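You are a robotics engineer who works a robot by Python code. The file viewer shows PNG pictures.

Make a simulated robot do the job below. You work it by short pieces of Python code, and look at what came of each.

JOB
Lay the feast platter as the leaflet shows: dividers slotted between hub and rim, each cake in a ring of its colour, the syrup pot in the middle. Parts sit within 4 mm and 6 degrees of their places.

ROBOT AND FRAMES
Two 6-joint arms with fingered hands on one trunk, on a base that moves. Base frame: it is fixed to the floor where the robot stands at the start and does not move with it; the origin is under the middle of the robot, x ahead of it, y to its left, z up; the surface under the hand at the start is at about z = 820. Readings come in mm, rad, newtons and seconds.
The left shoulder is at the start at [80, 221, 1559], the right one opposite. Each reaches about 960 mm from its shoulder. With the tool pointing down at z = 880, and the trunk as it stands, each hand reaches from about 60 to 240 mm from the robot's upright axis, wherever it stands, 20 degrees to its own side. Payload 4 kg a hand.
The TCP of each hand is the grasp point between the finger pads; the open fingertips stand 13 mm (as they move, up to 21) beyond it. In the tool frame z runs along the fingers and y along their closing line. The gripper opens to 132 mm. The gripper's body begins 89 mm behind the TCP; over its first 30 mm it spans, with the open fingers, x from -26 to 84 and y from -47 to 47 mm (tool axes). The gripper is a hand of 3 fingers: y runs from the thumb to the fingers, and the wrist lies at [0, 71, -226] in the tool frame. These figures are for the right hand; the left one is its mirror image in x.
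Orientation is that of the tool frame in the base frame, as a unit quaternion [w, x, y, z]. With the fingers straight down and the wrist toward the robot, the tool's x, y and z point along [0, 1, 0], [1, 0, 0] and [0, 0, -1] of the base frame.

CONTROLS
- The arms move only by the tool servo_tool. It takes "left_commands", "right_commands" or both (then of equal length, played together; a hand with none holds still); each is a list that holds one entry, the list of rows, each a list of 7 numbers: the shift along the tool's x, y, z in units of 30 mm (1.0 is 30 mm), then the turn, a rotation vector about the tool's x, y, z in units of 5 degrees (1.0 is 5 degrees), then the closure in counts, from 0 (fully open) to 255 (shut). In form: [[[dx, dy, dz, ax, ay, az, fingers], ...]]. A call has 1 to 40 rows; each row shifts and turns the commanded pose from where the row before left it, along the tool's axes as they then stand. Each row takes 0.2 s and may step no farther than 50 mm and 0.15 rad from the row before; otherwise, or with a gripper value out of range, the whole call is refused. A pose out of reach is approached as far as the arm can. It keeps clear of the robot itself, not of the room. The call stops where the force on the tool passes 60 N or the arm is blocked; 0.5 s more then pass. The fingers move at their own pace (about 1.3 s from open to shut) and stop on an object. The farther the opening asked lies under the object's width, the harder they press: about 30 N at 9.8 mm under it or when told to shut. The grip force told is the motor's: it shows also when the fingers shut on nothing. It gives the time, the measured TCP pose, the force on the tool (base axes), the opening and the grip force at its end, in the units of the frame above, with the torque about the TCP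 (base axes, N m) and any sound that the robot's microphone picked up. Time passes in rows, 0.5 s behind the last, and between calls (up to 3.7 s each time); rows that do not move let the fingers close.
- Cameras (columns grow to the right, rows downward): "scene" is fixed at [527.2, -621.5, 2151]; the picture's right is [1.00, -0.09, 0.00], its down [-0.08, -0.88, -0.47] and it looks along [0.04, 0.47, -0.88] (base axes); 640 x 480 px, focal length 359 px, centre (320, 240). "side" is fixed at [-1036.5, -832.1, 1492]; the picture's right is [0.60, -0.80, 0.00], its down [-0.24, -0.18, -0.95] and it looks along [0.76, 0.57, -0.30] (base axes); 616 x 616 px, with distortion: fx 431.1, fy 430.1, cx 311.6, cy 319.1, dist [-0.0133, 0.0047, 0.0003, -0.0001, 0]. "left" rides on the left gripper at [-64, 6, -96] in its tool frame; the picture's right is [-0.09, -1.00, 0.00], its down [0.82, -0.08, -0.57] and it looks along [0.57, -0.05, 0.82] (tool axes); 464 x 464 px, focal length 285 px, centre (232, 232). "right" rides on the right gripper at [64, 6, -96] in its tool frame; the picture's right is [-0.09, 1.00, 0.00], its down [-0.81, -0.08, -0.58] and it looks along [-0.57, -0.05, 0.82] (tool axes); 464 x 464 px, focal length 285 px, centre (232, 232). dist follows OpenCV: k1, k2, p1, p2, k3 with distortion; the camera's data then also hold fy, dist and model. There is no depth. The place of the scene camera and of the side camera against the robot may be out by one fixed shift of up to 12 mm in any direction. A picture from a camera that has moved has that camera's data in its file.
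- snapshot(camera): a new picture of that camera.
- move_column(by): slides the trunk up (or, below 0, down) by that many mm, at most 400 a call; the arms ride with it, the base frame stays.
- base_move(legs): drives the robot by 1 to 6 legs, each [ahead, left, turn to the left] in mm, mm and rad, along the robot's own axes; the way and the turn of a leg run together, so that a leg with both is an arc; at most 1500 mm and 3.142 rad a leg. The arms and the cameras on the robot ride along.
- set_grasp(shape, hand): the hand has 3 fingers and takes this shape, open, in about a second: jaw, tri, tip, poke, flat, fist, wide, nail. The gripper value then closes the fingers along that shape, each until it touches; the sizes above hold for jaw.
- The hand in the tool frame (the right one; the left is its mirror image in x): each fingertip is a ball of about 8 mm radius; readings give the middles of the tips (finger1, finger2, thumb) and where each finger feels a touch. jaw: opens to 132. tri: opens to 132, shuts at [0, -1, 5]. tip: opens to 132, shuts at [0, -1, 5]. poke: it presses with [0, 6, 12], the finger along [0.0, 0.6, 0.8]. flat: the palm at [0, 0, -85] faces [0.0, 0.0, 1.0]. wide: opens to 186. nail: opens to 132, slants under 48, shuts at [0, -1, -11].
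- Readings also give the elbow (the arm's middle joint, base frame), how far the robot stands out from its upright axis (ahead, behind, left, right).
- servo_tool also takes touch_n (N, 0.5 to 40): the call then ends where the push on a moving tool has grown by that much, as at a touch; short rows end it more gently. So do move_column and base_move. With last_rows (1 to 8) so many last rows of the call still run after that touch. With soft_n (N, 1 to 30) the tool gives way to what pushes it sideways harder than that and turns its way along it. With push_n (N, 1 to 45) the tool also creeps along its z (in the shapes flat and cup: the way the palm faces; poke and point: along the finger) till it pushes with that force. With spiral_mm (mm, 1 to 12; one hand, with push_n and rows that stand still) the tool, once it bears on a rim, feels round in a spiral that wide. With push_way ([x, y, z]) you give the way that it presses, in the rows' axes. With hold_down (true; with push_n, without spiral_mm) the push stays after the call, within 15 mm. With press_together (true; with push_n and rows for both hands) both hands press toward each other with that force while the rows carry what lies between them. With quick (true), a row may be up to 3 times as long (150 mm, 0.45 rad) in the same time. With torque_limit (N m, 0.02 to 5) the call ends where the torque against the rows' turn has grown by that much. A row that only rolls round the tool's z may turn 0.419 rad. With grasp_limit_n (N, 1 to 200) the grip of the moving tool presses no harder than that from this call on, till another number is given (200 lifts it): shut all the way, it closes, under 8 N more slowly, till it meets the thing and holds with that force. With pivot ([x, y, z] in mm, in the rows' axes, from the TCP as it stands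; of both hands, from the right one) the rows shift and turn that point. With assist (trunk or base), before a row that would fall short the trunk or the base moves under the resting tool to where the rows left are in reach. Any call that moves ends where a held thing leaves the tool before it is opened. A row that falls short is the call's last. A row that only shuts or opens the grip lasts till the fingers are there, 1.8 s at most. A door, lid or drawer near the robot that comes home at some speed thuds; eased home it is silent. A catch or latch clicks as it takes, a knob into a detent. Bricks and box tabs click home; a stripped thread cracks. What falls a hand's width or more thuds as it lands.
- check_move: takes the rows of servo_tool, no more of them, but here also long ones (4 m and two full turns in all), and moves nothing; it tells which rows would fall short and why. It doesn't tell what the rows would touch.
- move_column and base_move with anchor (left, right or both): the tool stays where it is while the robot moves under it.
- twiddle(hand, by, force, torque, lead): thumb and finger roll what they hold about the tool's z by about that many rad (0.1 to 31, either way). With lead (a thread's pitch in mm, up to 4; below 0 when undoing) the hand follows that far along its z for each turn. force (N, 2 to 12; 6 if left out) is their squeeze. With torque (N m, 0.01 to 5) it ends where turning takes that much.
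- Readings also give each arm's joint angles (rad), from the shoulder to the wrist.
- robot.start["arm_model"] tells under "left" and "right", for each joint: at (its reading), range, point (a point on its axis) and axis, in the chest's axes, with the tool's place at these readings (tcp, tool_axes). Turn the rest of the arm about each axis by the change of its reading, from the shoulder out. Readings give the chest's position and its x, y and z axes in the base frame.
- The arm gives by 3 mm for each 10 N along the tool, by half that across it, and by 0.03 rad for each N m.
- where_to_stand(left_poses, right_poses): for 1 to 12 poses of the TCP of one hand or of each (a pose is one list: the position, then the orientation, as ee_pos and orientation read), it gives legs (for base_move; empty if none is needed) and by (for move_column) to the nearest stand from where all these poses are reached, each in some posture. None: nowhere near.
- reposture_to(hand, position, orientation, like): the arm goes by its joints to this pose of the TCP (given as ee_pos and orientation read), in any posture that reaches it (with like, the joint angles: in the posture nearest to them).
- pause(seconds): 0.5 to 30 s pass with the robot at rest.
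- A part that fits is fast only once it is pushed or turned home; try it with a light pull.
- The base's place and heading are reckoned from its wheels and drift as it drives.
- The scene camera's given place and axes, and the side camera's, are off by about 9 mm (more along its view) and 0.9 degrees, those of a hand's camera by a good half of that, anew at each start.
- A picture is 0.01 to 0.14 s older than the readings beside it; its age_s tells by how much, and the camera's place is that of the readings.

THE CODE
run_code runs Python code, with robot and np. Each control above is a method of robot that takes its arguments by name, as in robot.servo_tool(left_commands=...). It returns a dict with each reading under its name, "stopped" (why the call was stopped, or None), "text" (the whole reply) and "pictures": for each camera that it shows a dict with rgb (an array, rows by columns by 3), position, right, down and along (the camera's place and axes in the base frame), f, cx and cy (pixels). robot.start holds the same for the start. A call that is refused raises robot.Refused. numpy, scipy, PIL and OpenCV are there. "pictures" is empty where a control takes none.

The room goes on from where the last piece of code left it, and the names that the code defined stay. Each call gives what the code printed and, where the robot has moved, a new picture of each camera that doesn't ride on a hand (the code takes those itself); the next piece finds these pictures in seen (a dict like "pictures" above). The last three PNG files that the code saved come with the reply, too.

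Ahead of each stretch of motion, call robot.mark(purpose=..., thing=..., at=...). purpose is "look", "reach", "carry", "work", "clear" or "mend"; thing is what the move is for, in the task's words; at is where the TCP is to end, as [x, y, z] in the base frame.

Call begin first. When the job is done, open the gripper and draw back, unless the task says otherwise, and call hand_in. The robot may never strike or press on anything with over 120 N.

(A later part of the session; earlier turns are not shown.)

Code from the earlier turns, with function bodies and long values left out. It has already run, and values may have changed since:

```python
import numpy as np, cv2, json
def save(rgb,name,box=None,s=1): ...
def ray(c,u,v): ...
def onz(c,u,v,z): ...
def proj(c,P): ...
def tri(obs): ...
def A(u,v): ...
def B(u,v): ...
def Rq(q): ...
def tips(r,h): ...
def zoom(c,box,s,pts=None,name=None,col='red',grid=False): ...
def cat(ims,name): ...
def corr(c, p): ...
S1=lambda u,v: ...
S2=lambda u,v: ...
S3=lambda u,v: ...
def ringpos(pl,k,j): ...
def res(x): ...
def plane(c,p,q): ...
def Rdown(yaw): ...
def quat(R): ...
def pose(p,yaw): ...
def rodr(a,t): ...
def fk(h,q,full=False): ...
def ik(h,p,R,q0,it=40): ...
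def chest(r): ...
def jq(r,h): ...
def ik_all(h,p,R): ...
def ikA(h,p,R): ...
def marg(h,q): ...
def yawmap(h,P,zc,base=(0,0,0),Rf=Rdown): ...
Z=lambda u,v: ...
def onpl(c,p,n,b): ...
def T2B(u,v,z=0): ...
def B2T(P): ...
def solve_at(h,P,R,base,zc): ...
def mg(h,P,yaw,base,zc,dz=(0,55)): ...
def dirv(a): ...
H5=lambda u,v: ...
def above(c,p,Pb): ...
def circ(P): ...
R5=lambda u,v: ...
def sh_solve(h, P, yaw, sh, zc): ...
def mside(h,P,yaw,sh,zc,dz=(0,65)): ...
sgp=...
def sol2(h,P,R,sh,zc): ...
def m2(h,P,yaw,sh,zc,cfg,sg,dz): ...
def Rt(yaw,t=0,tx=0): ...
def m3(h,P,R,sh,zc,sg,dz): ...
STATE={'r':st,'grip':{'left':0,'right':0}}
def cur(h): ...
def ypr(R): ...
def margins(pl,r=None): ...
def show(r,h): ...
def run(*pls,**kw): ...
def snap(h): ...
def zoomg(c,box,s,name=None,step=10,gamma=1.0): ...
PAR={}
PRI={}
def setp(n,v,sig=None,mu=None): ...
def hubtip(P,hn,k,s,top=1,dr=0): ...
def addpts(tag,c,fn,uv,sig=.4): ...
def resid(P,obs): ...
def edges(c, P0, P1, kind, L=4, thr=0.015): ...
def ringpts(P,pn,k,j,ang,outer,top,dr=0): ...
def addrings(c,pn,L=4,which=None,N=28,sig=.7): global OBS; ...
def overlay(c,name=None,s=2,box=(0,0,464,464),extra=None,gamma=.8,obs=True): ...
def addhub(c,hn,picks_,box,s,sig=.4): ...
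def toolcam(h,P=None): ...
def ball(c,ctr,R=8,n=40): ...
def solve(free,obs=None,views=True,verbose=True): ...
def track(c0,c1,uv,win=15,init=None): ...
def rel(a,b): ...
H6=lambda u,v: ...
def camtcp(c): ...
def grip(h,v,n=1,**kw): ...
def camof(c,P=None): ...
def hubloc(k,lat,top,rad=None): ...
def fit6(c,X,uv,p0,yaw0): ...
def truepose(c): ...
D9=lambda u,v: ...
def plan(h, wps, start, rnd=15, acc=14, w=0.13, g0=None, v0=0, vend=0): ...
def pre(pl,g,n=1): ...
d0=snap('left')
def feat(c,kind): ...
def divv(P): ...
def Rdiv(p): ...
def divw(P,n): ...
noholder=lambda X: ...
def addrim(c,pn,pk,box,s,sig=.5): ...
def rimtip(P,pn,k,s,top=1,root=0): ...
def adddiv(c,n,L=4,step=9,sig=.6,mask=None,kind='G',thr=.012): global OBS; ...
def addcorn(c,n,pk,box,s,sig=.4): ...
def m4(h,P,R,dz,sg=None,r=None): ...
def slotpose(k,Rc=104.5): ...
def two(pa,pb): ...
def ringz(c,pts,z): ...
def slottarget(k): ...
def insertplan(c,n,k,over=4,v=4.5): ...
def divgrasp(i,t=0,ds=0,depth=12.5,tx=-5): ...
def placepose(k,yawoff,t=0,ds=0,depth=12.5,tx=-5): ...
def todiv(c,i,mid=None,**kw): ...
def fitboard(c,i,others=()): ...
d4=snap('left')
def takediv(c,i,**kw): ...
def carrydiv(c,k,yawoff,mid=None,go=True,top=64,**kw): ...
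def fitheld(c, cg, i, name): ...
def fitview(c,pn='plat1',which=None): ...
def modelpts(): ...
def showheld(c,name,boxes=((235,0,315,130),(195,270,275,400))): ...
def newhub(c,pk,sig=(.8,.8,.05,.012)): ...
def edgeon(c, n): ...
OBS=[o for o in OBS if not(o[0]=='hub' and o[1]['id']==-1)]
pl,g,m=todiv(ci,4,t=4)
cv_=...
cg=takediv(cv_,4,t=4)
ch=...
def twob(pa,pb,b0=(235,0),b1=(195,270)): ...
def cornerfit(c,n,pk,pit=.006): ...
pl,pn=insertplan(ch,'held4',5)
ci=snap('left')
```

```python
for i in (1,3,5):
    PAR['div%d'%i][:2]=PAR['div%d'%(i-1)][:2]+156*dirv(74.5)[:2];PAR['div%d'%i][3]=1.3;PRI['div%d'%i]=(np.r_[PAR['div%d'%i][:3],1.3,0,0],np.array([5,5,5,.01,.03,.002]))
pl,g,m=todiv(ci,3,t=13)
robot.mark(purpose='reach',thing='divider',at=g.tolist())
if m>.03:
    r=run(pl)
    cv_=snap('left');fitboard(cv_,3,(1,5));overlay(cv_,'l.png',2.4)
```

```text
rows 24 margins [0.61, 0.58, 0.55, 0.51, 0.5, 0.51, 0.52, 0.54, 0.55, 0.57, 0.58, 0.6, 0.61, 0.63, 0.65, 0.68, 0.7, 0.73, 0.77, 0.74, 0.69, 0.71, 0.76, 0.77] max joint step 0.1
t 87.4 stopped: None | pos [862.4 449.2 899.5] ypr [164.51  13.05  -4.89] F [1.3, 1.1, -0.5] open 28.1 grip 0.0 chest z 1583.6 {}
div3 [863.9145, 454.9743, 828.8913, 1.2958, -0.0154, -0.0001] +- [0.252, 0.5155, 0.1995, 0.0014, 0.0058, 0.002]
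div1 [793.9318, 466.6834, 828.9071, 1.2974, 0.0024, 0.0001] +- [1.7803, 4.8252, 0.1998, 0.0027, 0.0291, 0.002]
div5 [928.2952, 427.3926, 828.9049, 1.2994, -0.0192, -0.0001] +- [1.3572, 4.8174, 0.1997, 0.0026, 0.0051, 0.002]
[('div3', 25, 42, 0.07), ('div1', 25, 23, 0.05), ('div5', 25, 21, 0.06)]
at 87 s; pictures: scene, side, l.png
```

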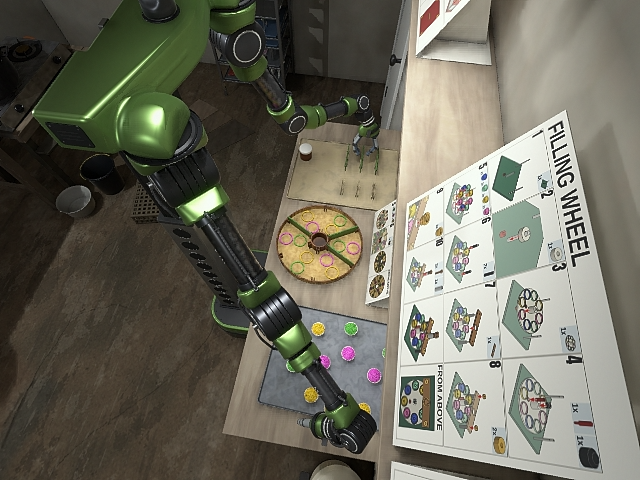

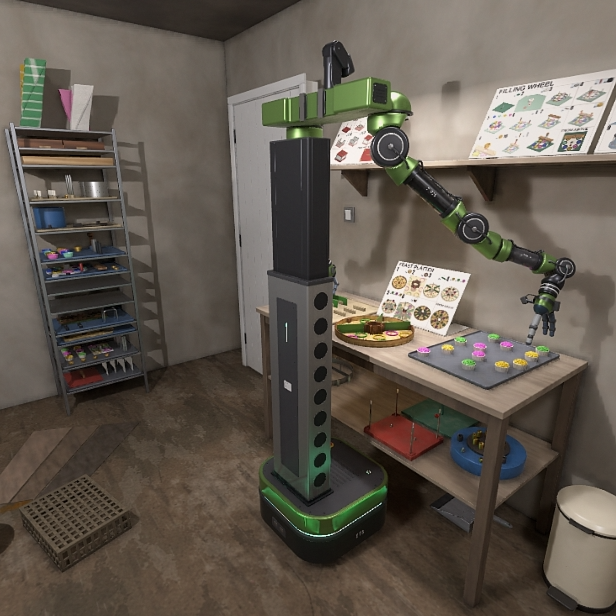

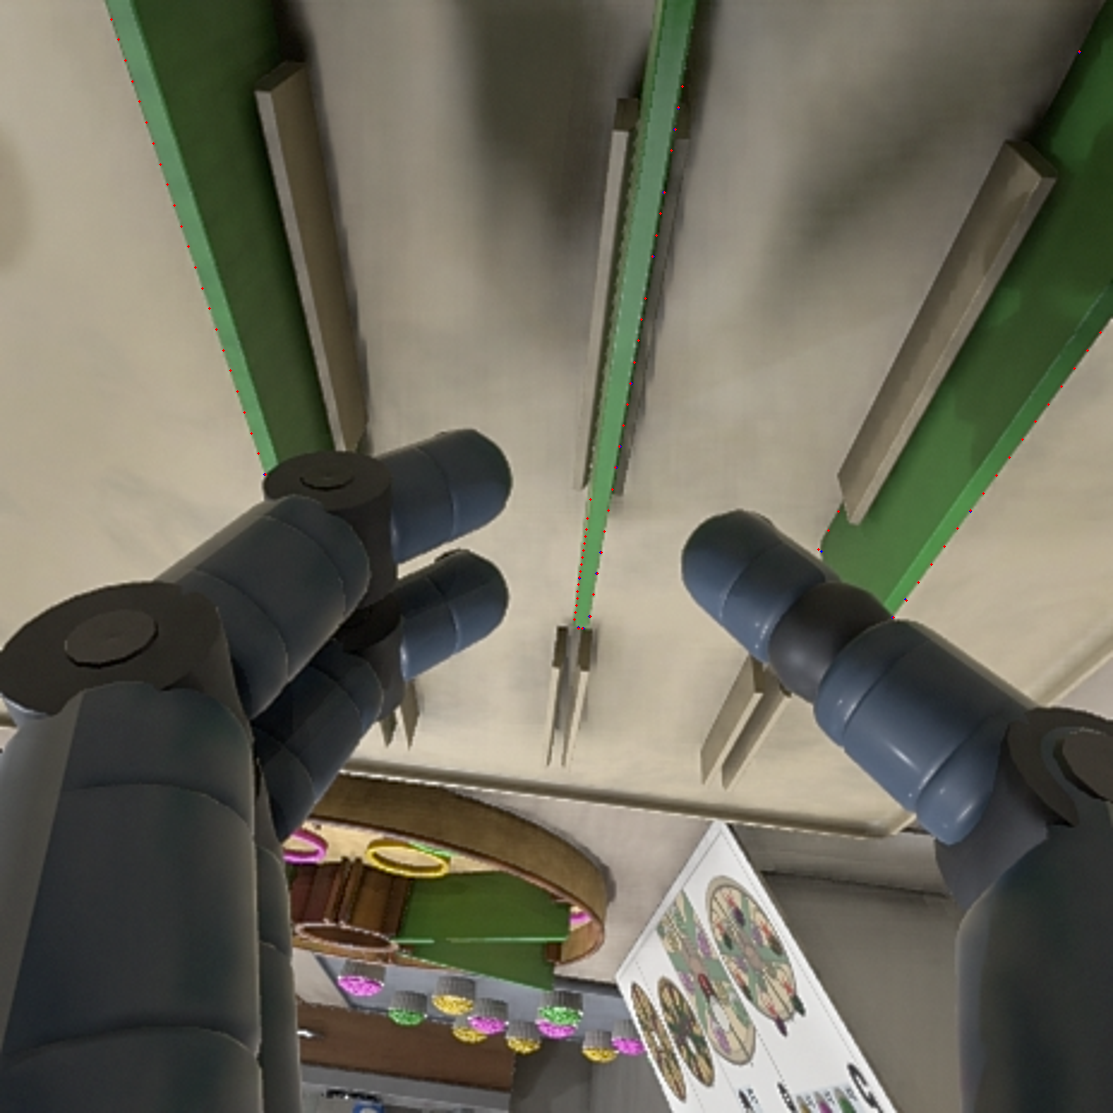

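```python
for i in (1,5):
    p=PAR['div%d'%i];d=dirv(np.degrees(p[3]))[:2];p[:2]+=d*(164-(p[:2]-PAR['div%d'%(i-1)][:2])@d);PRI['div%d'%i]=(np.r_[p[:3],1.298,0,0],np.array([3,3,5,.01,.03,.002]))
cg=takediv(cv_,3,t=13)
if cg is not None and STATE['r']['left_grasp_force']>10:
    ch=carrydiv(cg,3,-90,t=13)
    fitview(ch);fitheld(ch,cg,3,'held3');showheld(ch,'held3',((235,0,315,130),(195,240,275,370)))
```

```text
rows 9 margins [0.75, 0.72, 0.69, 0.67, 0.64, 0.62, 0.59, 0.56, 0.53] max joint step 0.03
t 90.0 stopped: None | pos [865.7 456.2 862. ] ypr [164.51  13.05  -4.89] F [0.0, 0.1, -0.5] open 28.1 grip 0.0 chest z 1583.6 {}
t 91.7 stopped: None | pos [865.3 455.9 862.2] ypr [164.7   13.16  -5.14] F [-1.5, 0.5, 0.7] open 1.3 grip 20.1 chest z 1583.6 {'left_touch': [[-10.7, 2.3, 4.3], [12.6, 1.7, 4.8], [-0.1, -1.9, 4.4]]}
[[-12.0, 7.1, 4.6], [11.3, 7.3, 4.3], [-0.1, -7.9, 3.3]]
rows 20 margins [0.59, 0.65, 0.7, 0.77, 0.71, 0.73, 0.73, 0.71, 0.7, 0.7, 0.71, 0.73, 0.73, 0.68, 0.61, 0.53, 0.44, 0.37, 0.31, 0.28] max joint step 0.17
t 97.2 stopped: None | pos [514.1  17.5 909.4] ypr [104.38  13.02  -5.25] F [-0.5, -0.4, 0.1] open 1.5 grip 20.1 chest z 1584.0 {'left_touch': [[-10.8, 1.0, 4.8], [12.0, 1.5, 4.9], [-0.4, -2.5, 3.3]]}
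[('rings', 27, 122, 0.4)]
view corr [0.93 0.17 0.25] [-0.19  0.33  0.36]
expected [510.76  17.47 877.12   0.24   0.    -0.  ]
held3 [511.3088, 17.1492, 877.8499, 0.247, -0.025, 0.0102] +- [0.7253, 0.1994, 0.8623, 0.001, 0.0022, 0.0119]
[('held3', 27, 78, 0.21)]
at 97 s; pictures: scene, side, l.png, a.png
```

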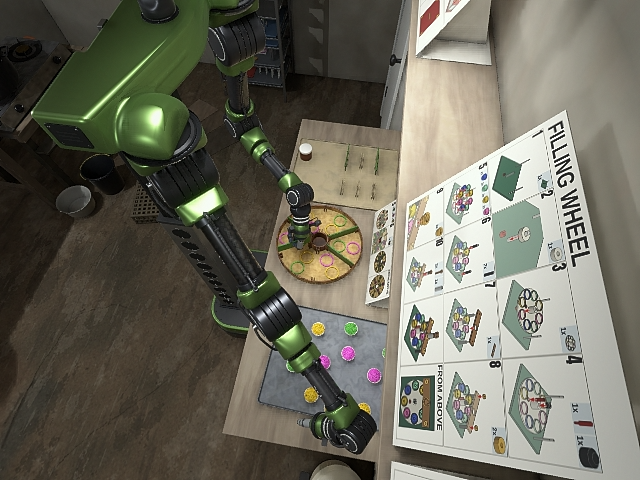

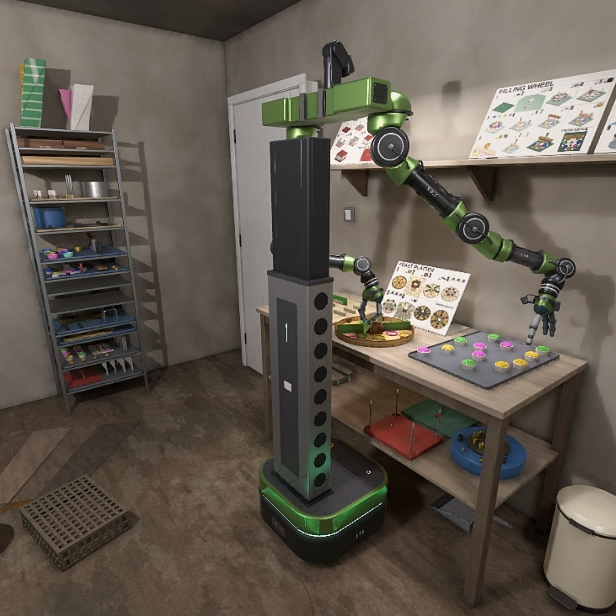

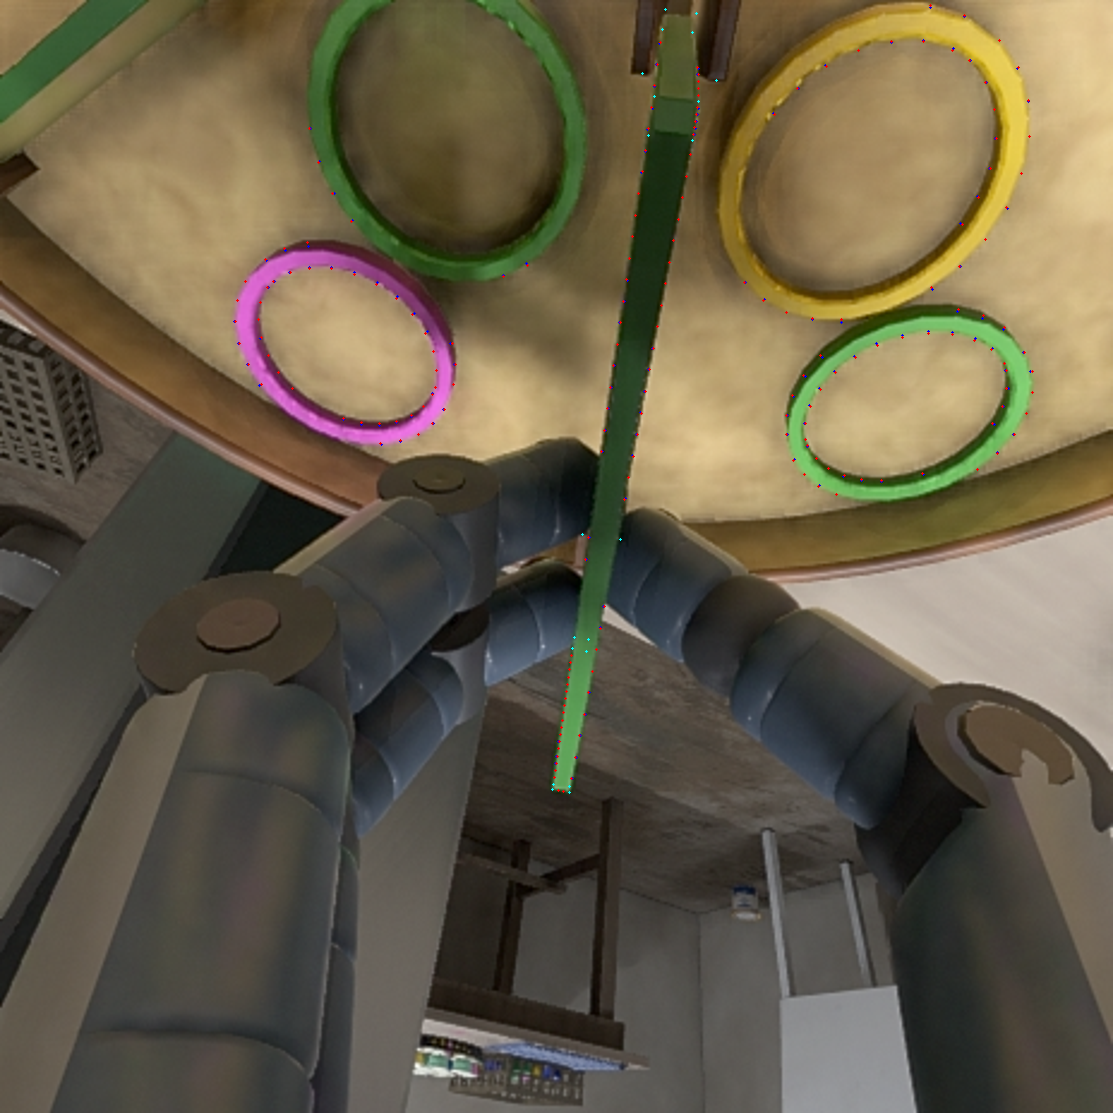

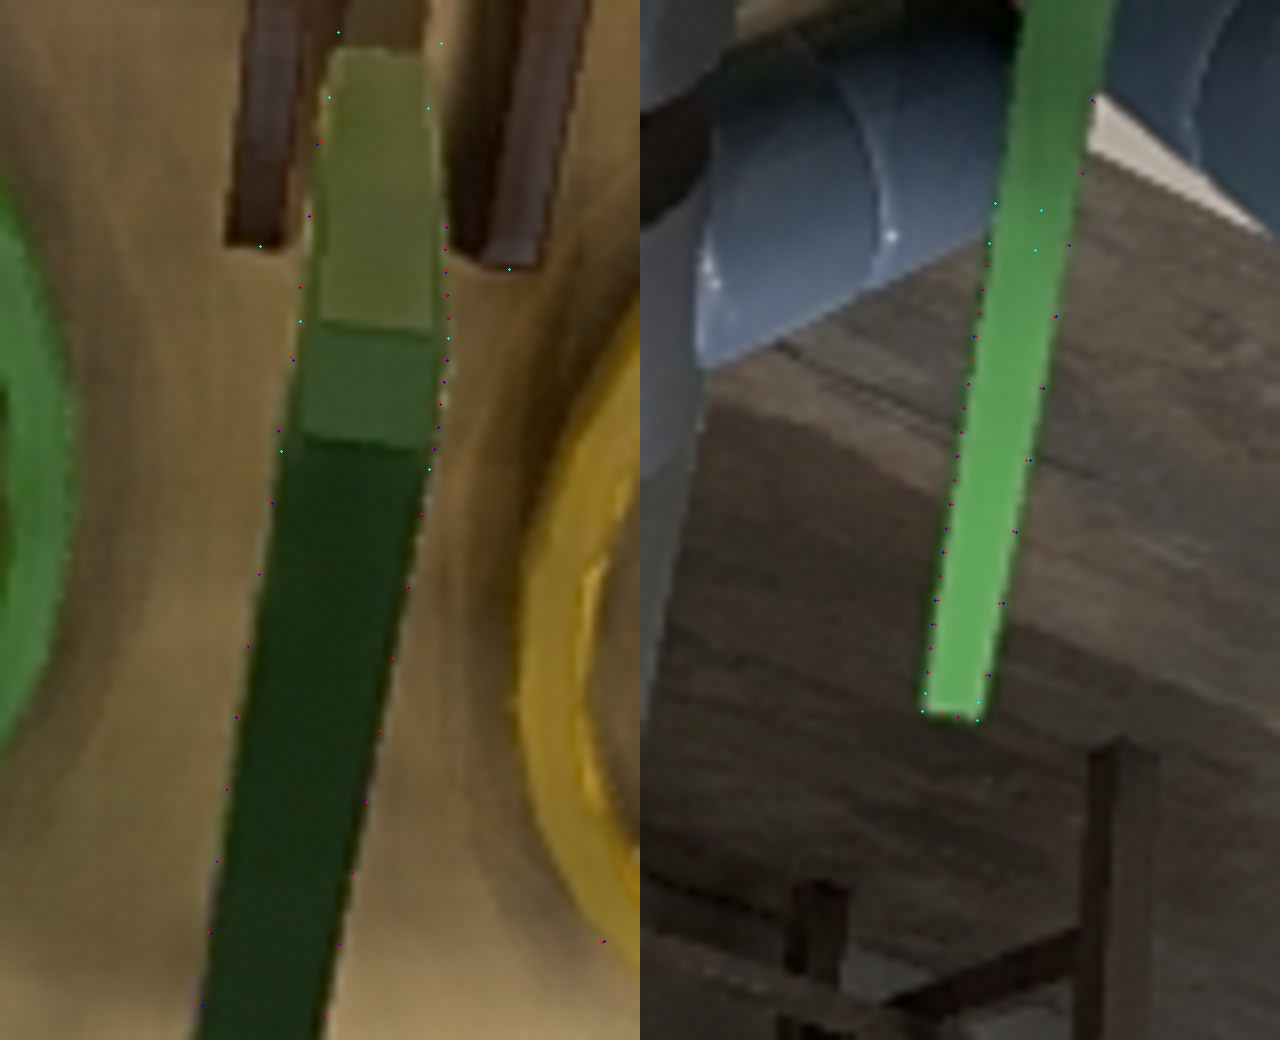

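```python
cornerfit(ch,'held3',twob({10:(332,50),2:(425,54),11:(302,322),3:(447,333),12:(282,437),4:(432,450)},{13:(921,710),5:(983,719)},b1=(195,240)))
newhub(ch,twob({(3,-1):(252,247),(3,1):(513,268)},{}),sig=(.6,.6,.05,.006))
pl,pn=insertplan(ch,'held3',3)
r=run(pl,touch_n=3)
ci=snap('left');print(camtcp(ci),pn);zoomg(ci,(0,0,464,464),2.4,'l.png',gamma=.8)
```

```text
held3 [510.634, 17.2556, 876.9848, 0.2476, -0.0157, 0.0199] +- [0.0939, 0.1284, 0.153, 0.0012, 0.0025, 0.0015]
[('cheld3', 27, 16, 0.34)]
hubP_27 [614.462, 42.3193, 830.7503, 0.2618] +- [0.1045, 0.2624, 0.05, 0.0051]
[('hub', 27, 4, 0.41)]
hub vs platter [-0.75 -0.21] 0.30305218024182423
offset [  2.91  -1.51 -46.23] dyaw 0.4 roll,pitch [-0.9   1.14] goal [513.5   15.53 863.54] [104.96  11.87  -6.17]
rows 16 margins [0.28, 0.26, 0.25, 0.26, 0.27, 0.27, 0.28, 0.29, 0.29, 0.3, 0.31, 0.31, 0.31, 0.32, 0.32, 0.33] max joint step 0.02
t 101.1 stopped: stopped in row 16 (left hand): the force on the tool changed by as much as was asked; the commanded pose now lies on the row's line, as far along as the tool got | pos [516.   15.8 862.3] ypr [104.96  11.72  -6.07] F [-0.5, -0.5, 2.3] open 1.5 grip 20.1 chest z 1584.0 {'left_touch': [[-11.8, 1.0, 5.4], [11.4, 2.6, 4.3], [-0.2, -1.9, 3.2]]}
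[514.82  13.73 863.11] [513.5   15.53 863.54]
at 101 s; pictures: scene, side, l.png
```

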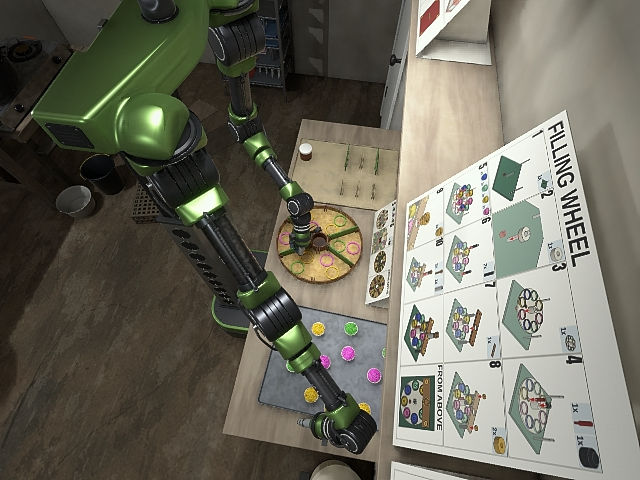

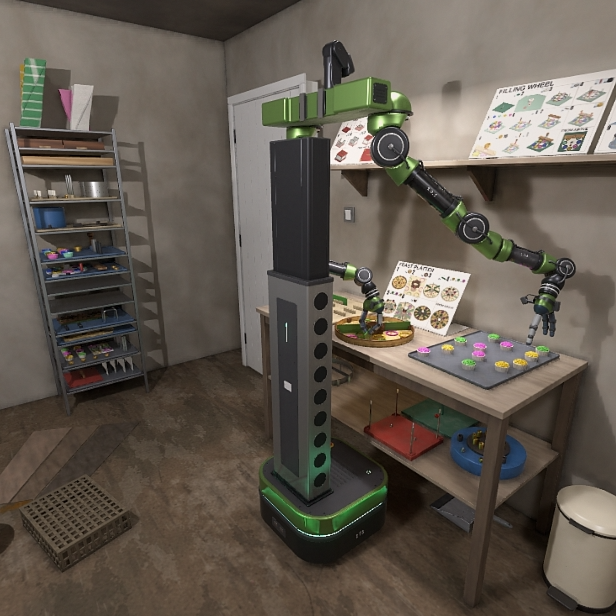

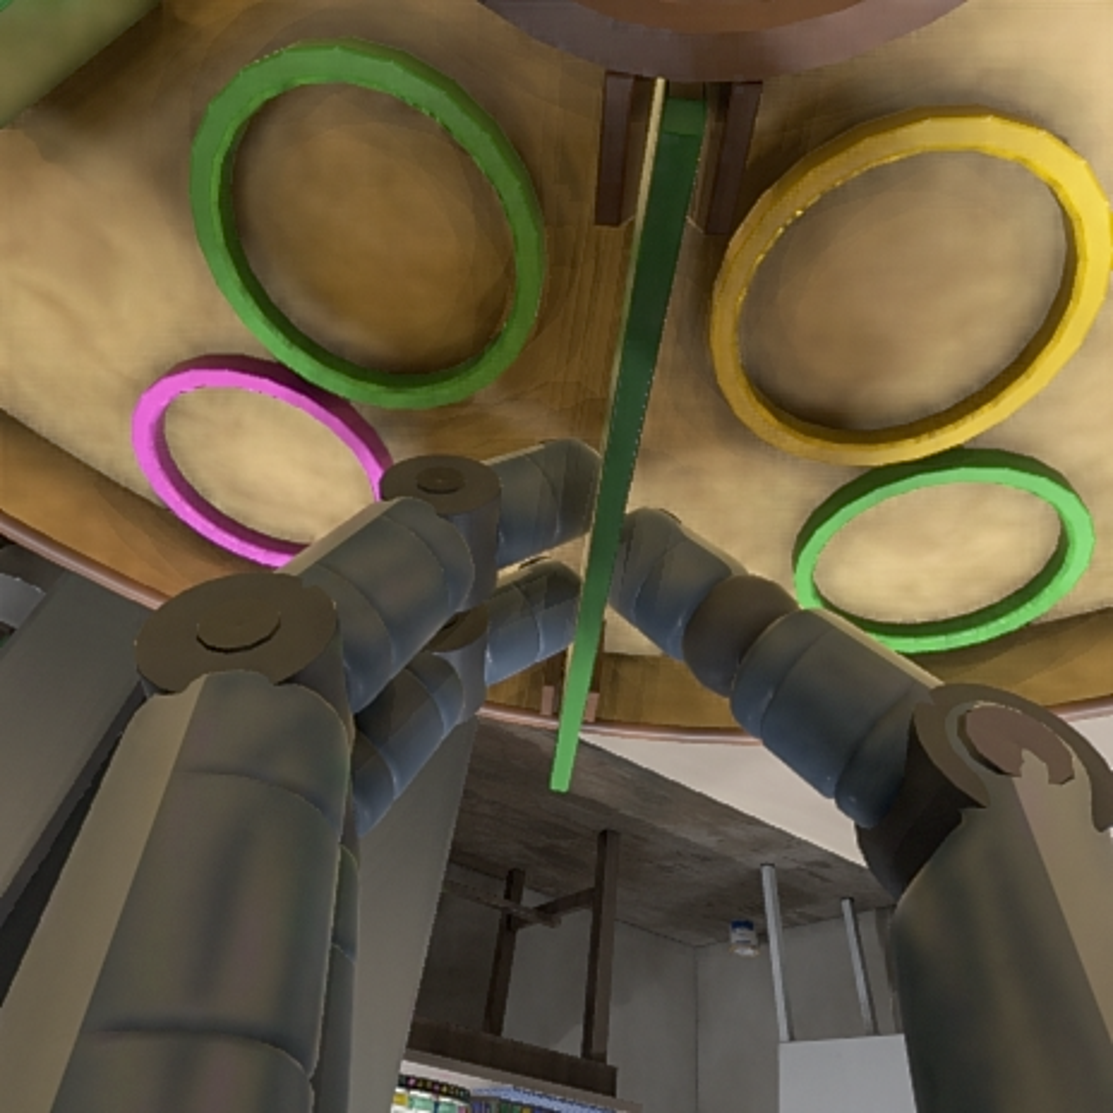

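```python
cc=camof(d4);Pb=onz(cc,286/2.4,188/2.4,829);print('holder top',above(cc,(247/2.4,200/2.4),Pb))
for t in (22,26,30):
    for ds in (15,30):
        g,e=divgrasp(1,t=t,ds=ds);pp,e2=placepose(1,90,t=t,ds=ds)
        print(t,ds,m4('left',g,Rt(*e),(0,40,64),sgp),m4('left',pp,Rt(*e2),(0,),sgp),m4('left',pp,Rt(*e2),(50,),sgp))
for t in (-8,-14,-20):
    for ds in (-20,0,20):
        g,e=divgrasp(5,t=t,ds=ds,tx=-7.5);pp,e2=placepose(4,90,t=t,ds=ds,tx=-7.5)
        print(t,ds,e2[0].round(),m4('left',g,Rt(*e),(0,40,64),sgp),m4('left',pp,Rt(*e2),(0,),sgp),m4('left',pp,Rt(*e2),(50,),sgp))
```

```text
holder top [757.91 356.54 847.25]
22 15 0.43 0.22 0.11
22 30 0.33 0.29 0.19
26 15 0.27 0.32 0.2
26 30 0.13 0.39 0.27
30 15 -0.02 0.41 0.28
30 30 -1 0.46 0.34
-8 -20 -15.0 0.48 0.29 0.15
-8 0 -15.0 0.44 0.32 0.17
-8 20 -15.0 0.37 0.34 0.2
-14 -20 -15.0 0.42 0.32 0.19
-14 0 -15.0 0.47 0.35 0.21
-14 20 -15.0 0.43 0.37 0.24
-20 -20 -15.0 0.31 0.35 0.22
-20 0 -15.0 0.37 0.38 0.25
-20 20 -15.0 0.44 0.41 0.28
at 101 s; pictures: none, as the robot has not moved
```

```python
KW=dict(t=22,ds=33,depth=11.5)
pl,g,m=todiv(ci,1,**KW)
robot.mark(purpose='reach',thing='divider',at=g.tolist())
if m>.03:
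    r=run(pl)
    cv_=snap('left');fitboard(cv_,1);overlay(cv_,'l.png',2.4)
```

```text
rows 21 margins [0.32, 0.3, 0.28, 0.27, 0.28, 0.34, 0.45, 0.56, 0.67, 0.76, 0.72, 0.66, 0.62, 0.59, 0.58, 0.59, 0.61, 0.63, 0.66, 0.69, 0.63] max joint step 0.2
t 106.7 stopped: None | pos [808.7 509.5 899.7] ypr [164.24  22.11  -5.07] F [0.4, -0.2, 0.1] open 27.5 grip 0.0 chest z 1583.4 {}
div1 [795.7958, 476.956, 828.8538, 1.2974, 0.0024, -0.0005] +- [0.2925, 1.0143, 0.1968, 0.001, 0.003, 0.002]
[('div1', 29, 49, 0.16)]
at 107 s; pictures: scene, side, l.png
```

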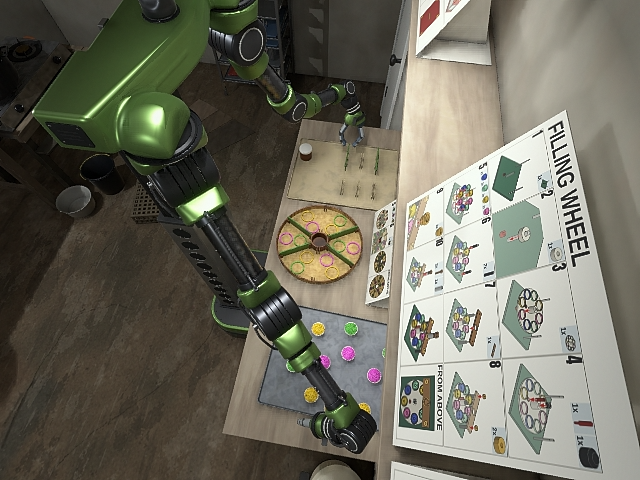

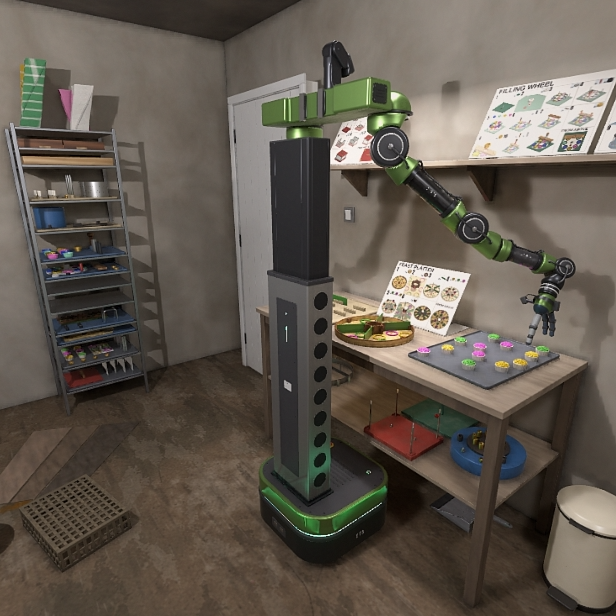

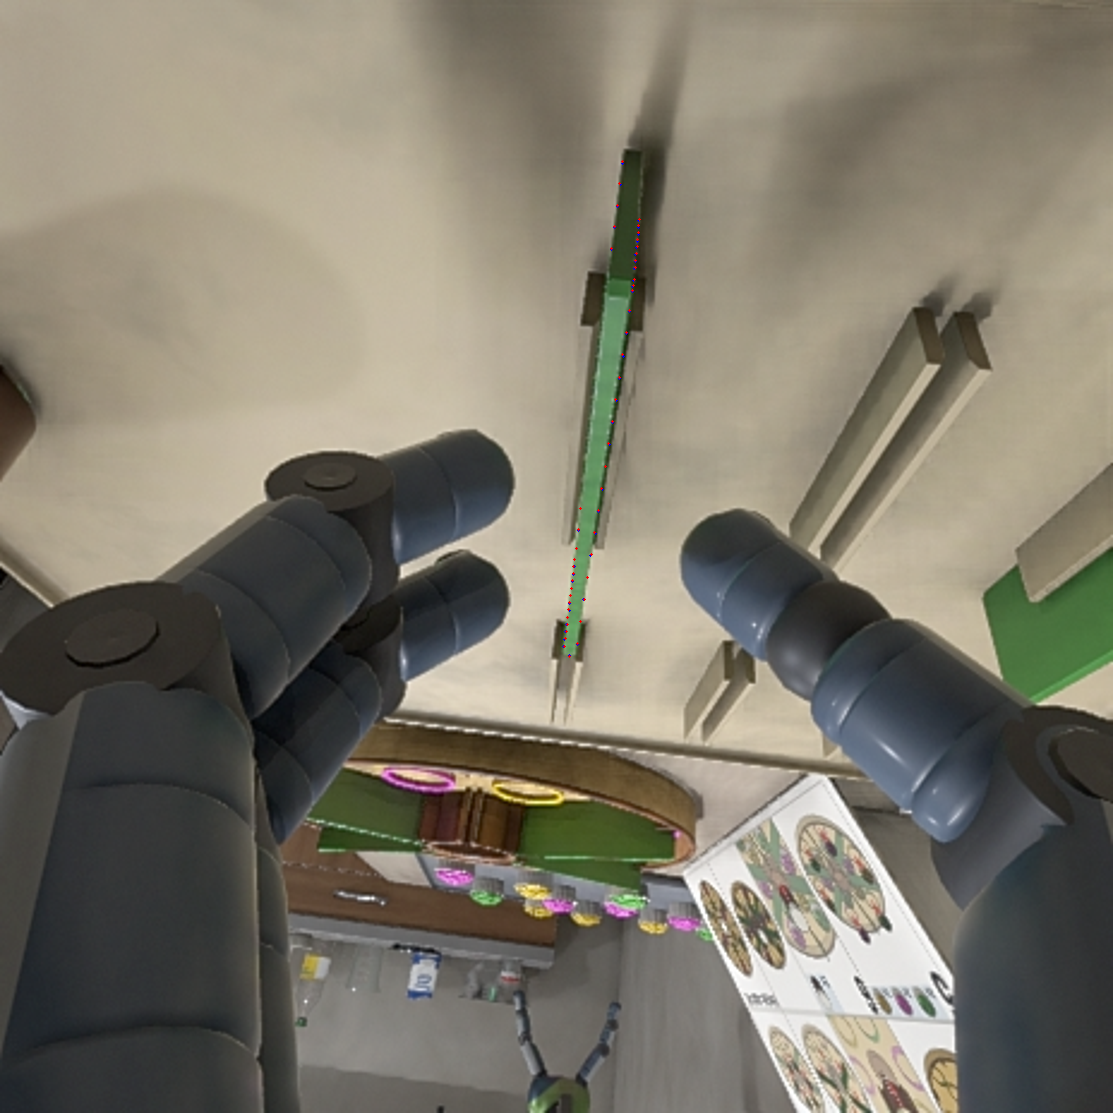

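```python
print(proj(camof(cv_),divw(PAR,'div1')[[2,3,4,5]])*2.4)
cg=takediv(cv_,1,**KW)
if cg is not None and STATE['r']['left_grasp_force']>10:
    ch=carrydiv(cg,1,90,top=58,**KW)
    fitview(ch);fitheld(ch,cg,1,'held1');showheld(ch,'held1',((225,50,305,180),(195,240,275,370)))
```

```text
[[645.67 143.7 ]
 [634.79 273.66]
 [631.91 296.42]
 [575.23 657.73]]
rows 8 margins [0.6, 0.58, 0.55, 0.52, 0.49, 0.45, 0.42, 0.38] max joint step 0.04
t 109.5 stopped: None | pos [808.1 509.1 863.1] ypr [164.15  21.85  -5.  ] F [0.4, -0.2, 0.5] open 27.5 grip 0.1 chest z 1583.4 {}
t 111.3 stopped: None | pos [808.1 508.9 862.8] ypr [164.15  21.85  -5.  ] F [-0.4, -0.5, -0.3] open 0.0 grip 19.9 chest z 1583.4 {'left_touch': [[-12.6, 2.4, 3.2], [12.2, 3.0, 5.2], [0.3, -0.5, 4.0]]}
[[-12.5, 8.0, 4.7], [12.5, 7.9, 4.8], [-0.4, -6.8, 2.4]]
rows 15 margins [0.46, 0.53, 0.59, 0.69, 0.64, 0.63, 0.65, 0.68, 0.64, 0.58, 0.5, 0.41, 0.3, 0.23, 0.2] max joint step 0.16
t 114.9 stopped: None | pos [654.1 176.  913. ] ypr [164.16  21.63  -5.12] F [0.5, -0.4, -0.4] open 0.0 grip 19.9 chest z 1583.9 {'left_touch': [[-11.5, 3.3, 3.6], [10.3, 2.8, 5.5], [-0.1, -0.8, 4.6]]}
[('rings', 31, 203, 0.41)]
view corr [ 0.63 -1.4   1.82] [0.02 0.96 1.06]
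expected [642.08 143.73 878.57   1.3    0.    -0.  ]
held1 [643.7495, 142.0482, 879.793, 1.3169, -0.0225, -0.0068] +- [0.2701, 0.8376, 1.014, 0.0014, 0.0033, 0.017]
[('held1', 31, 41, 0.14)]
at 115 s; pictures: scene, side, l.png, a.png
```

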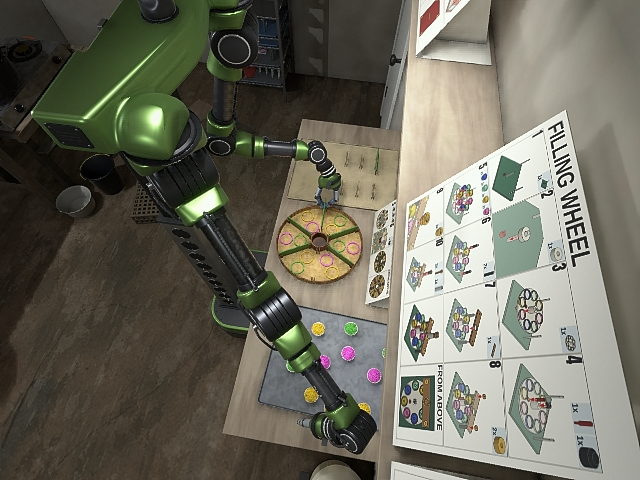

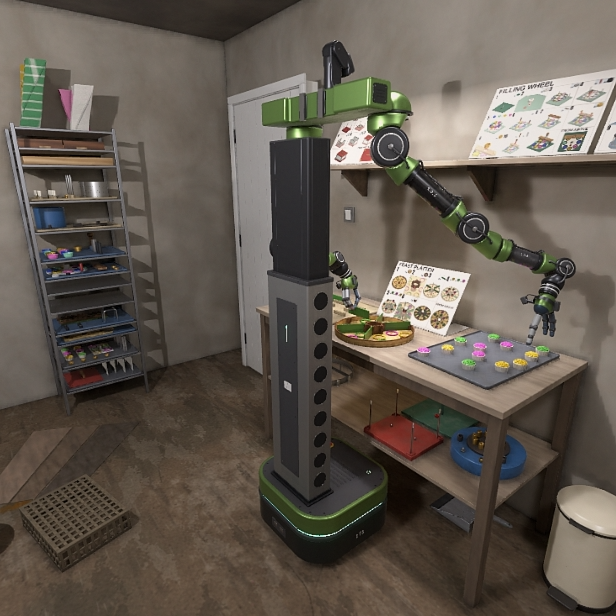

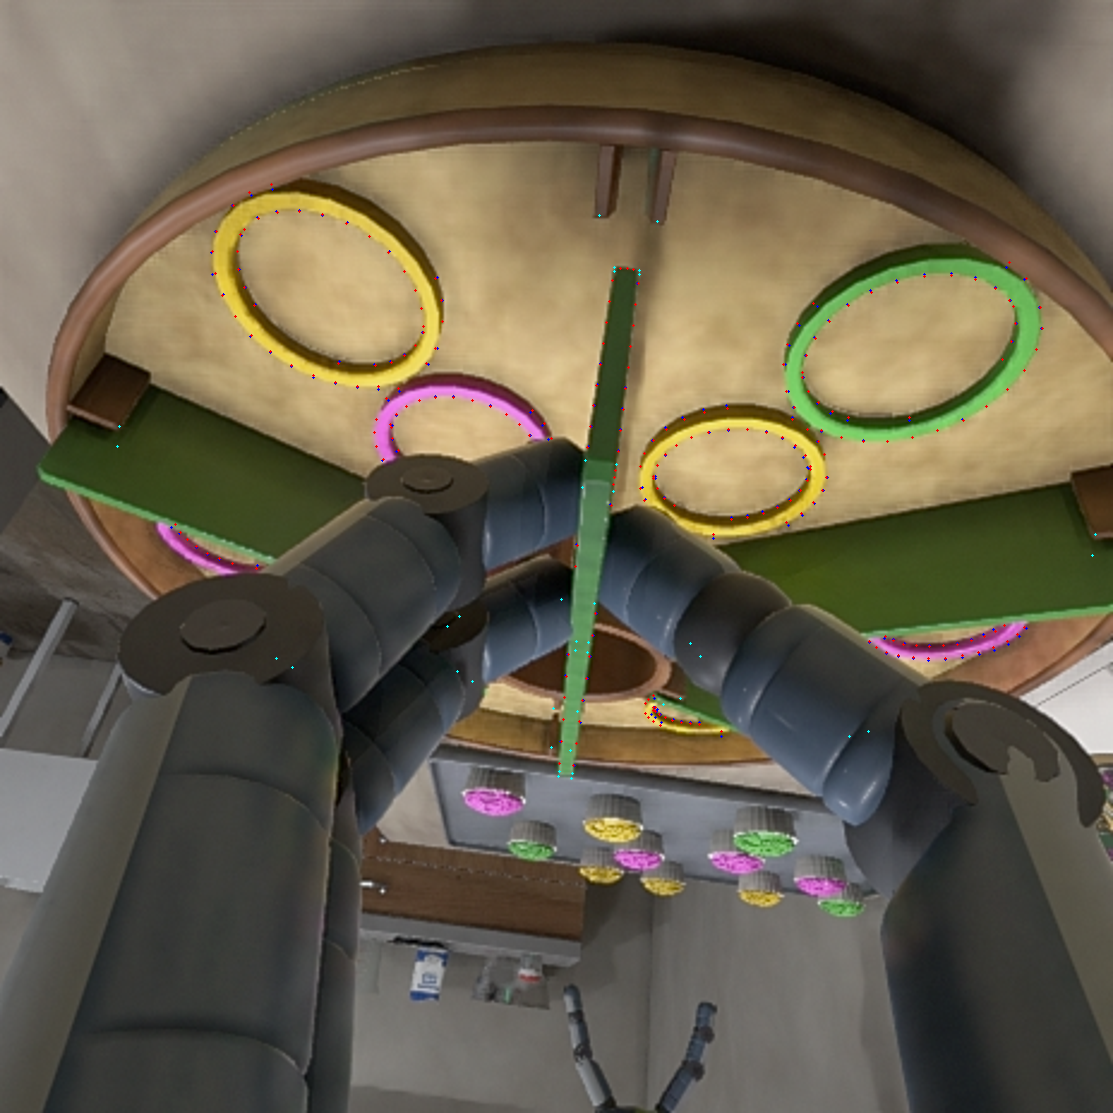

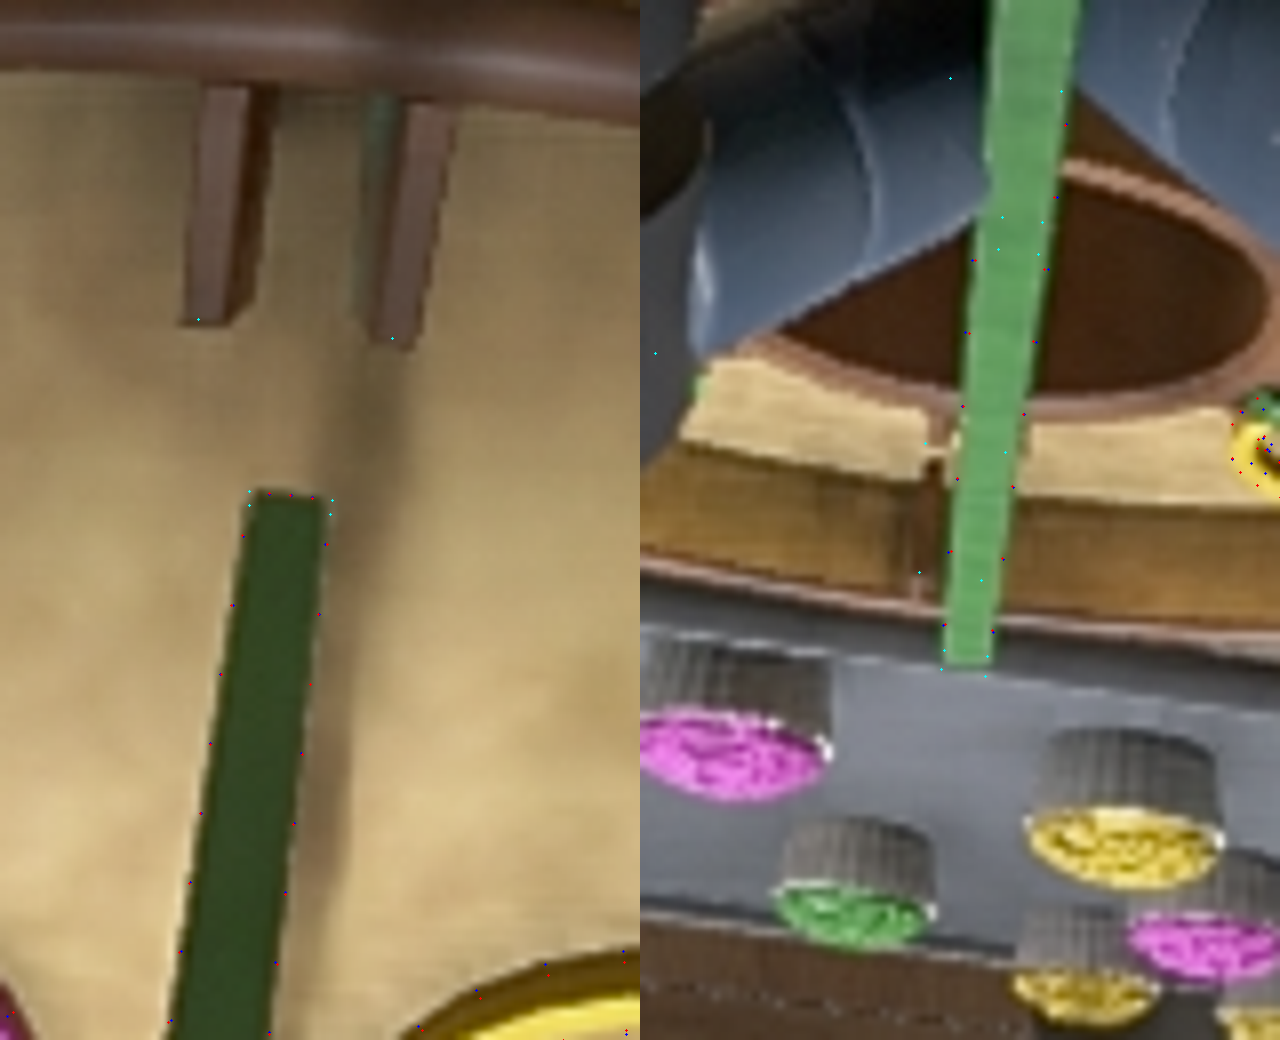

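```python
cat([zoomg(ch,(230,100,280,220),8,gamma=.7),zoomg(cv_,(235,50,285,170),8,gamma=.7),zoomg(cv_,(215,200,265,320),8,gamma=.7)],'a.png')
cat([zoomg(d4,(400,25,464,105),10,gamma=.7),zoomg(d0,(400,220,464,300),10,gamma=.7)],'b.png')
zoomg(ch,(180,305,370,390),7,'c.png',gamma=.8)
```

```text
at 115 s; pictures: a.png, b.png, c.png
```

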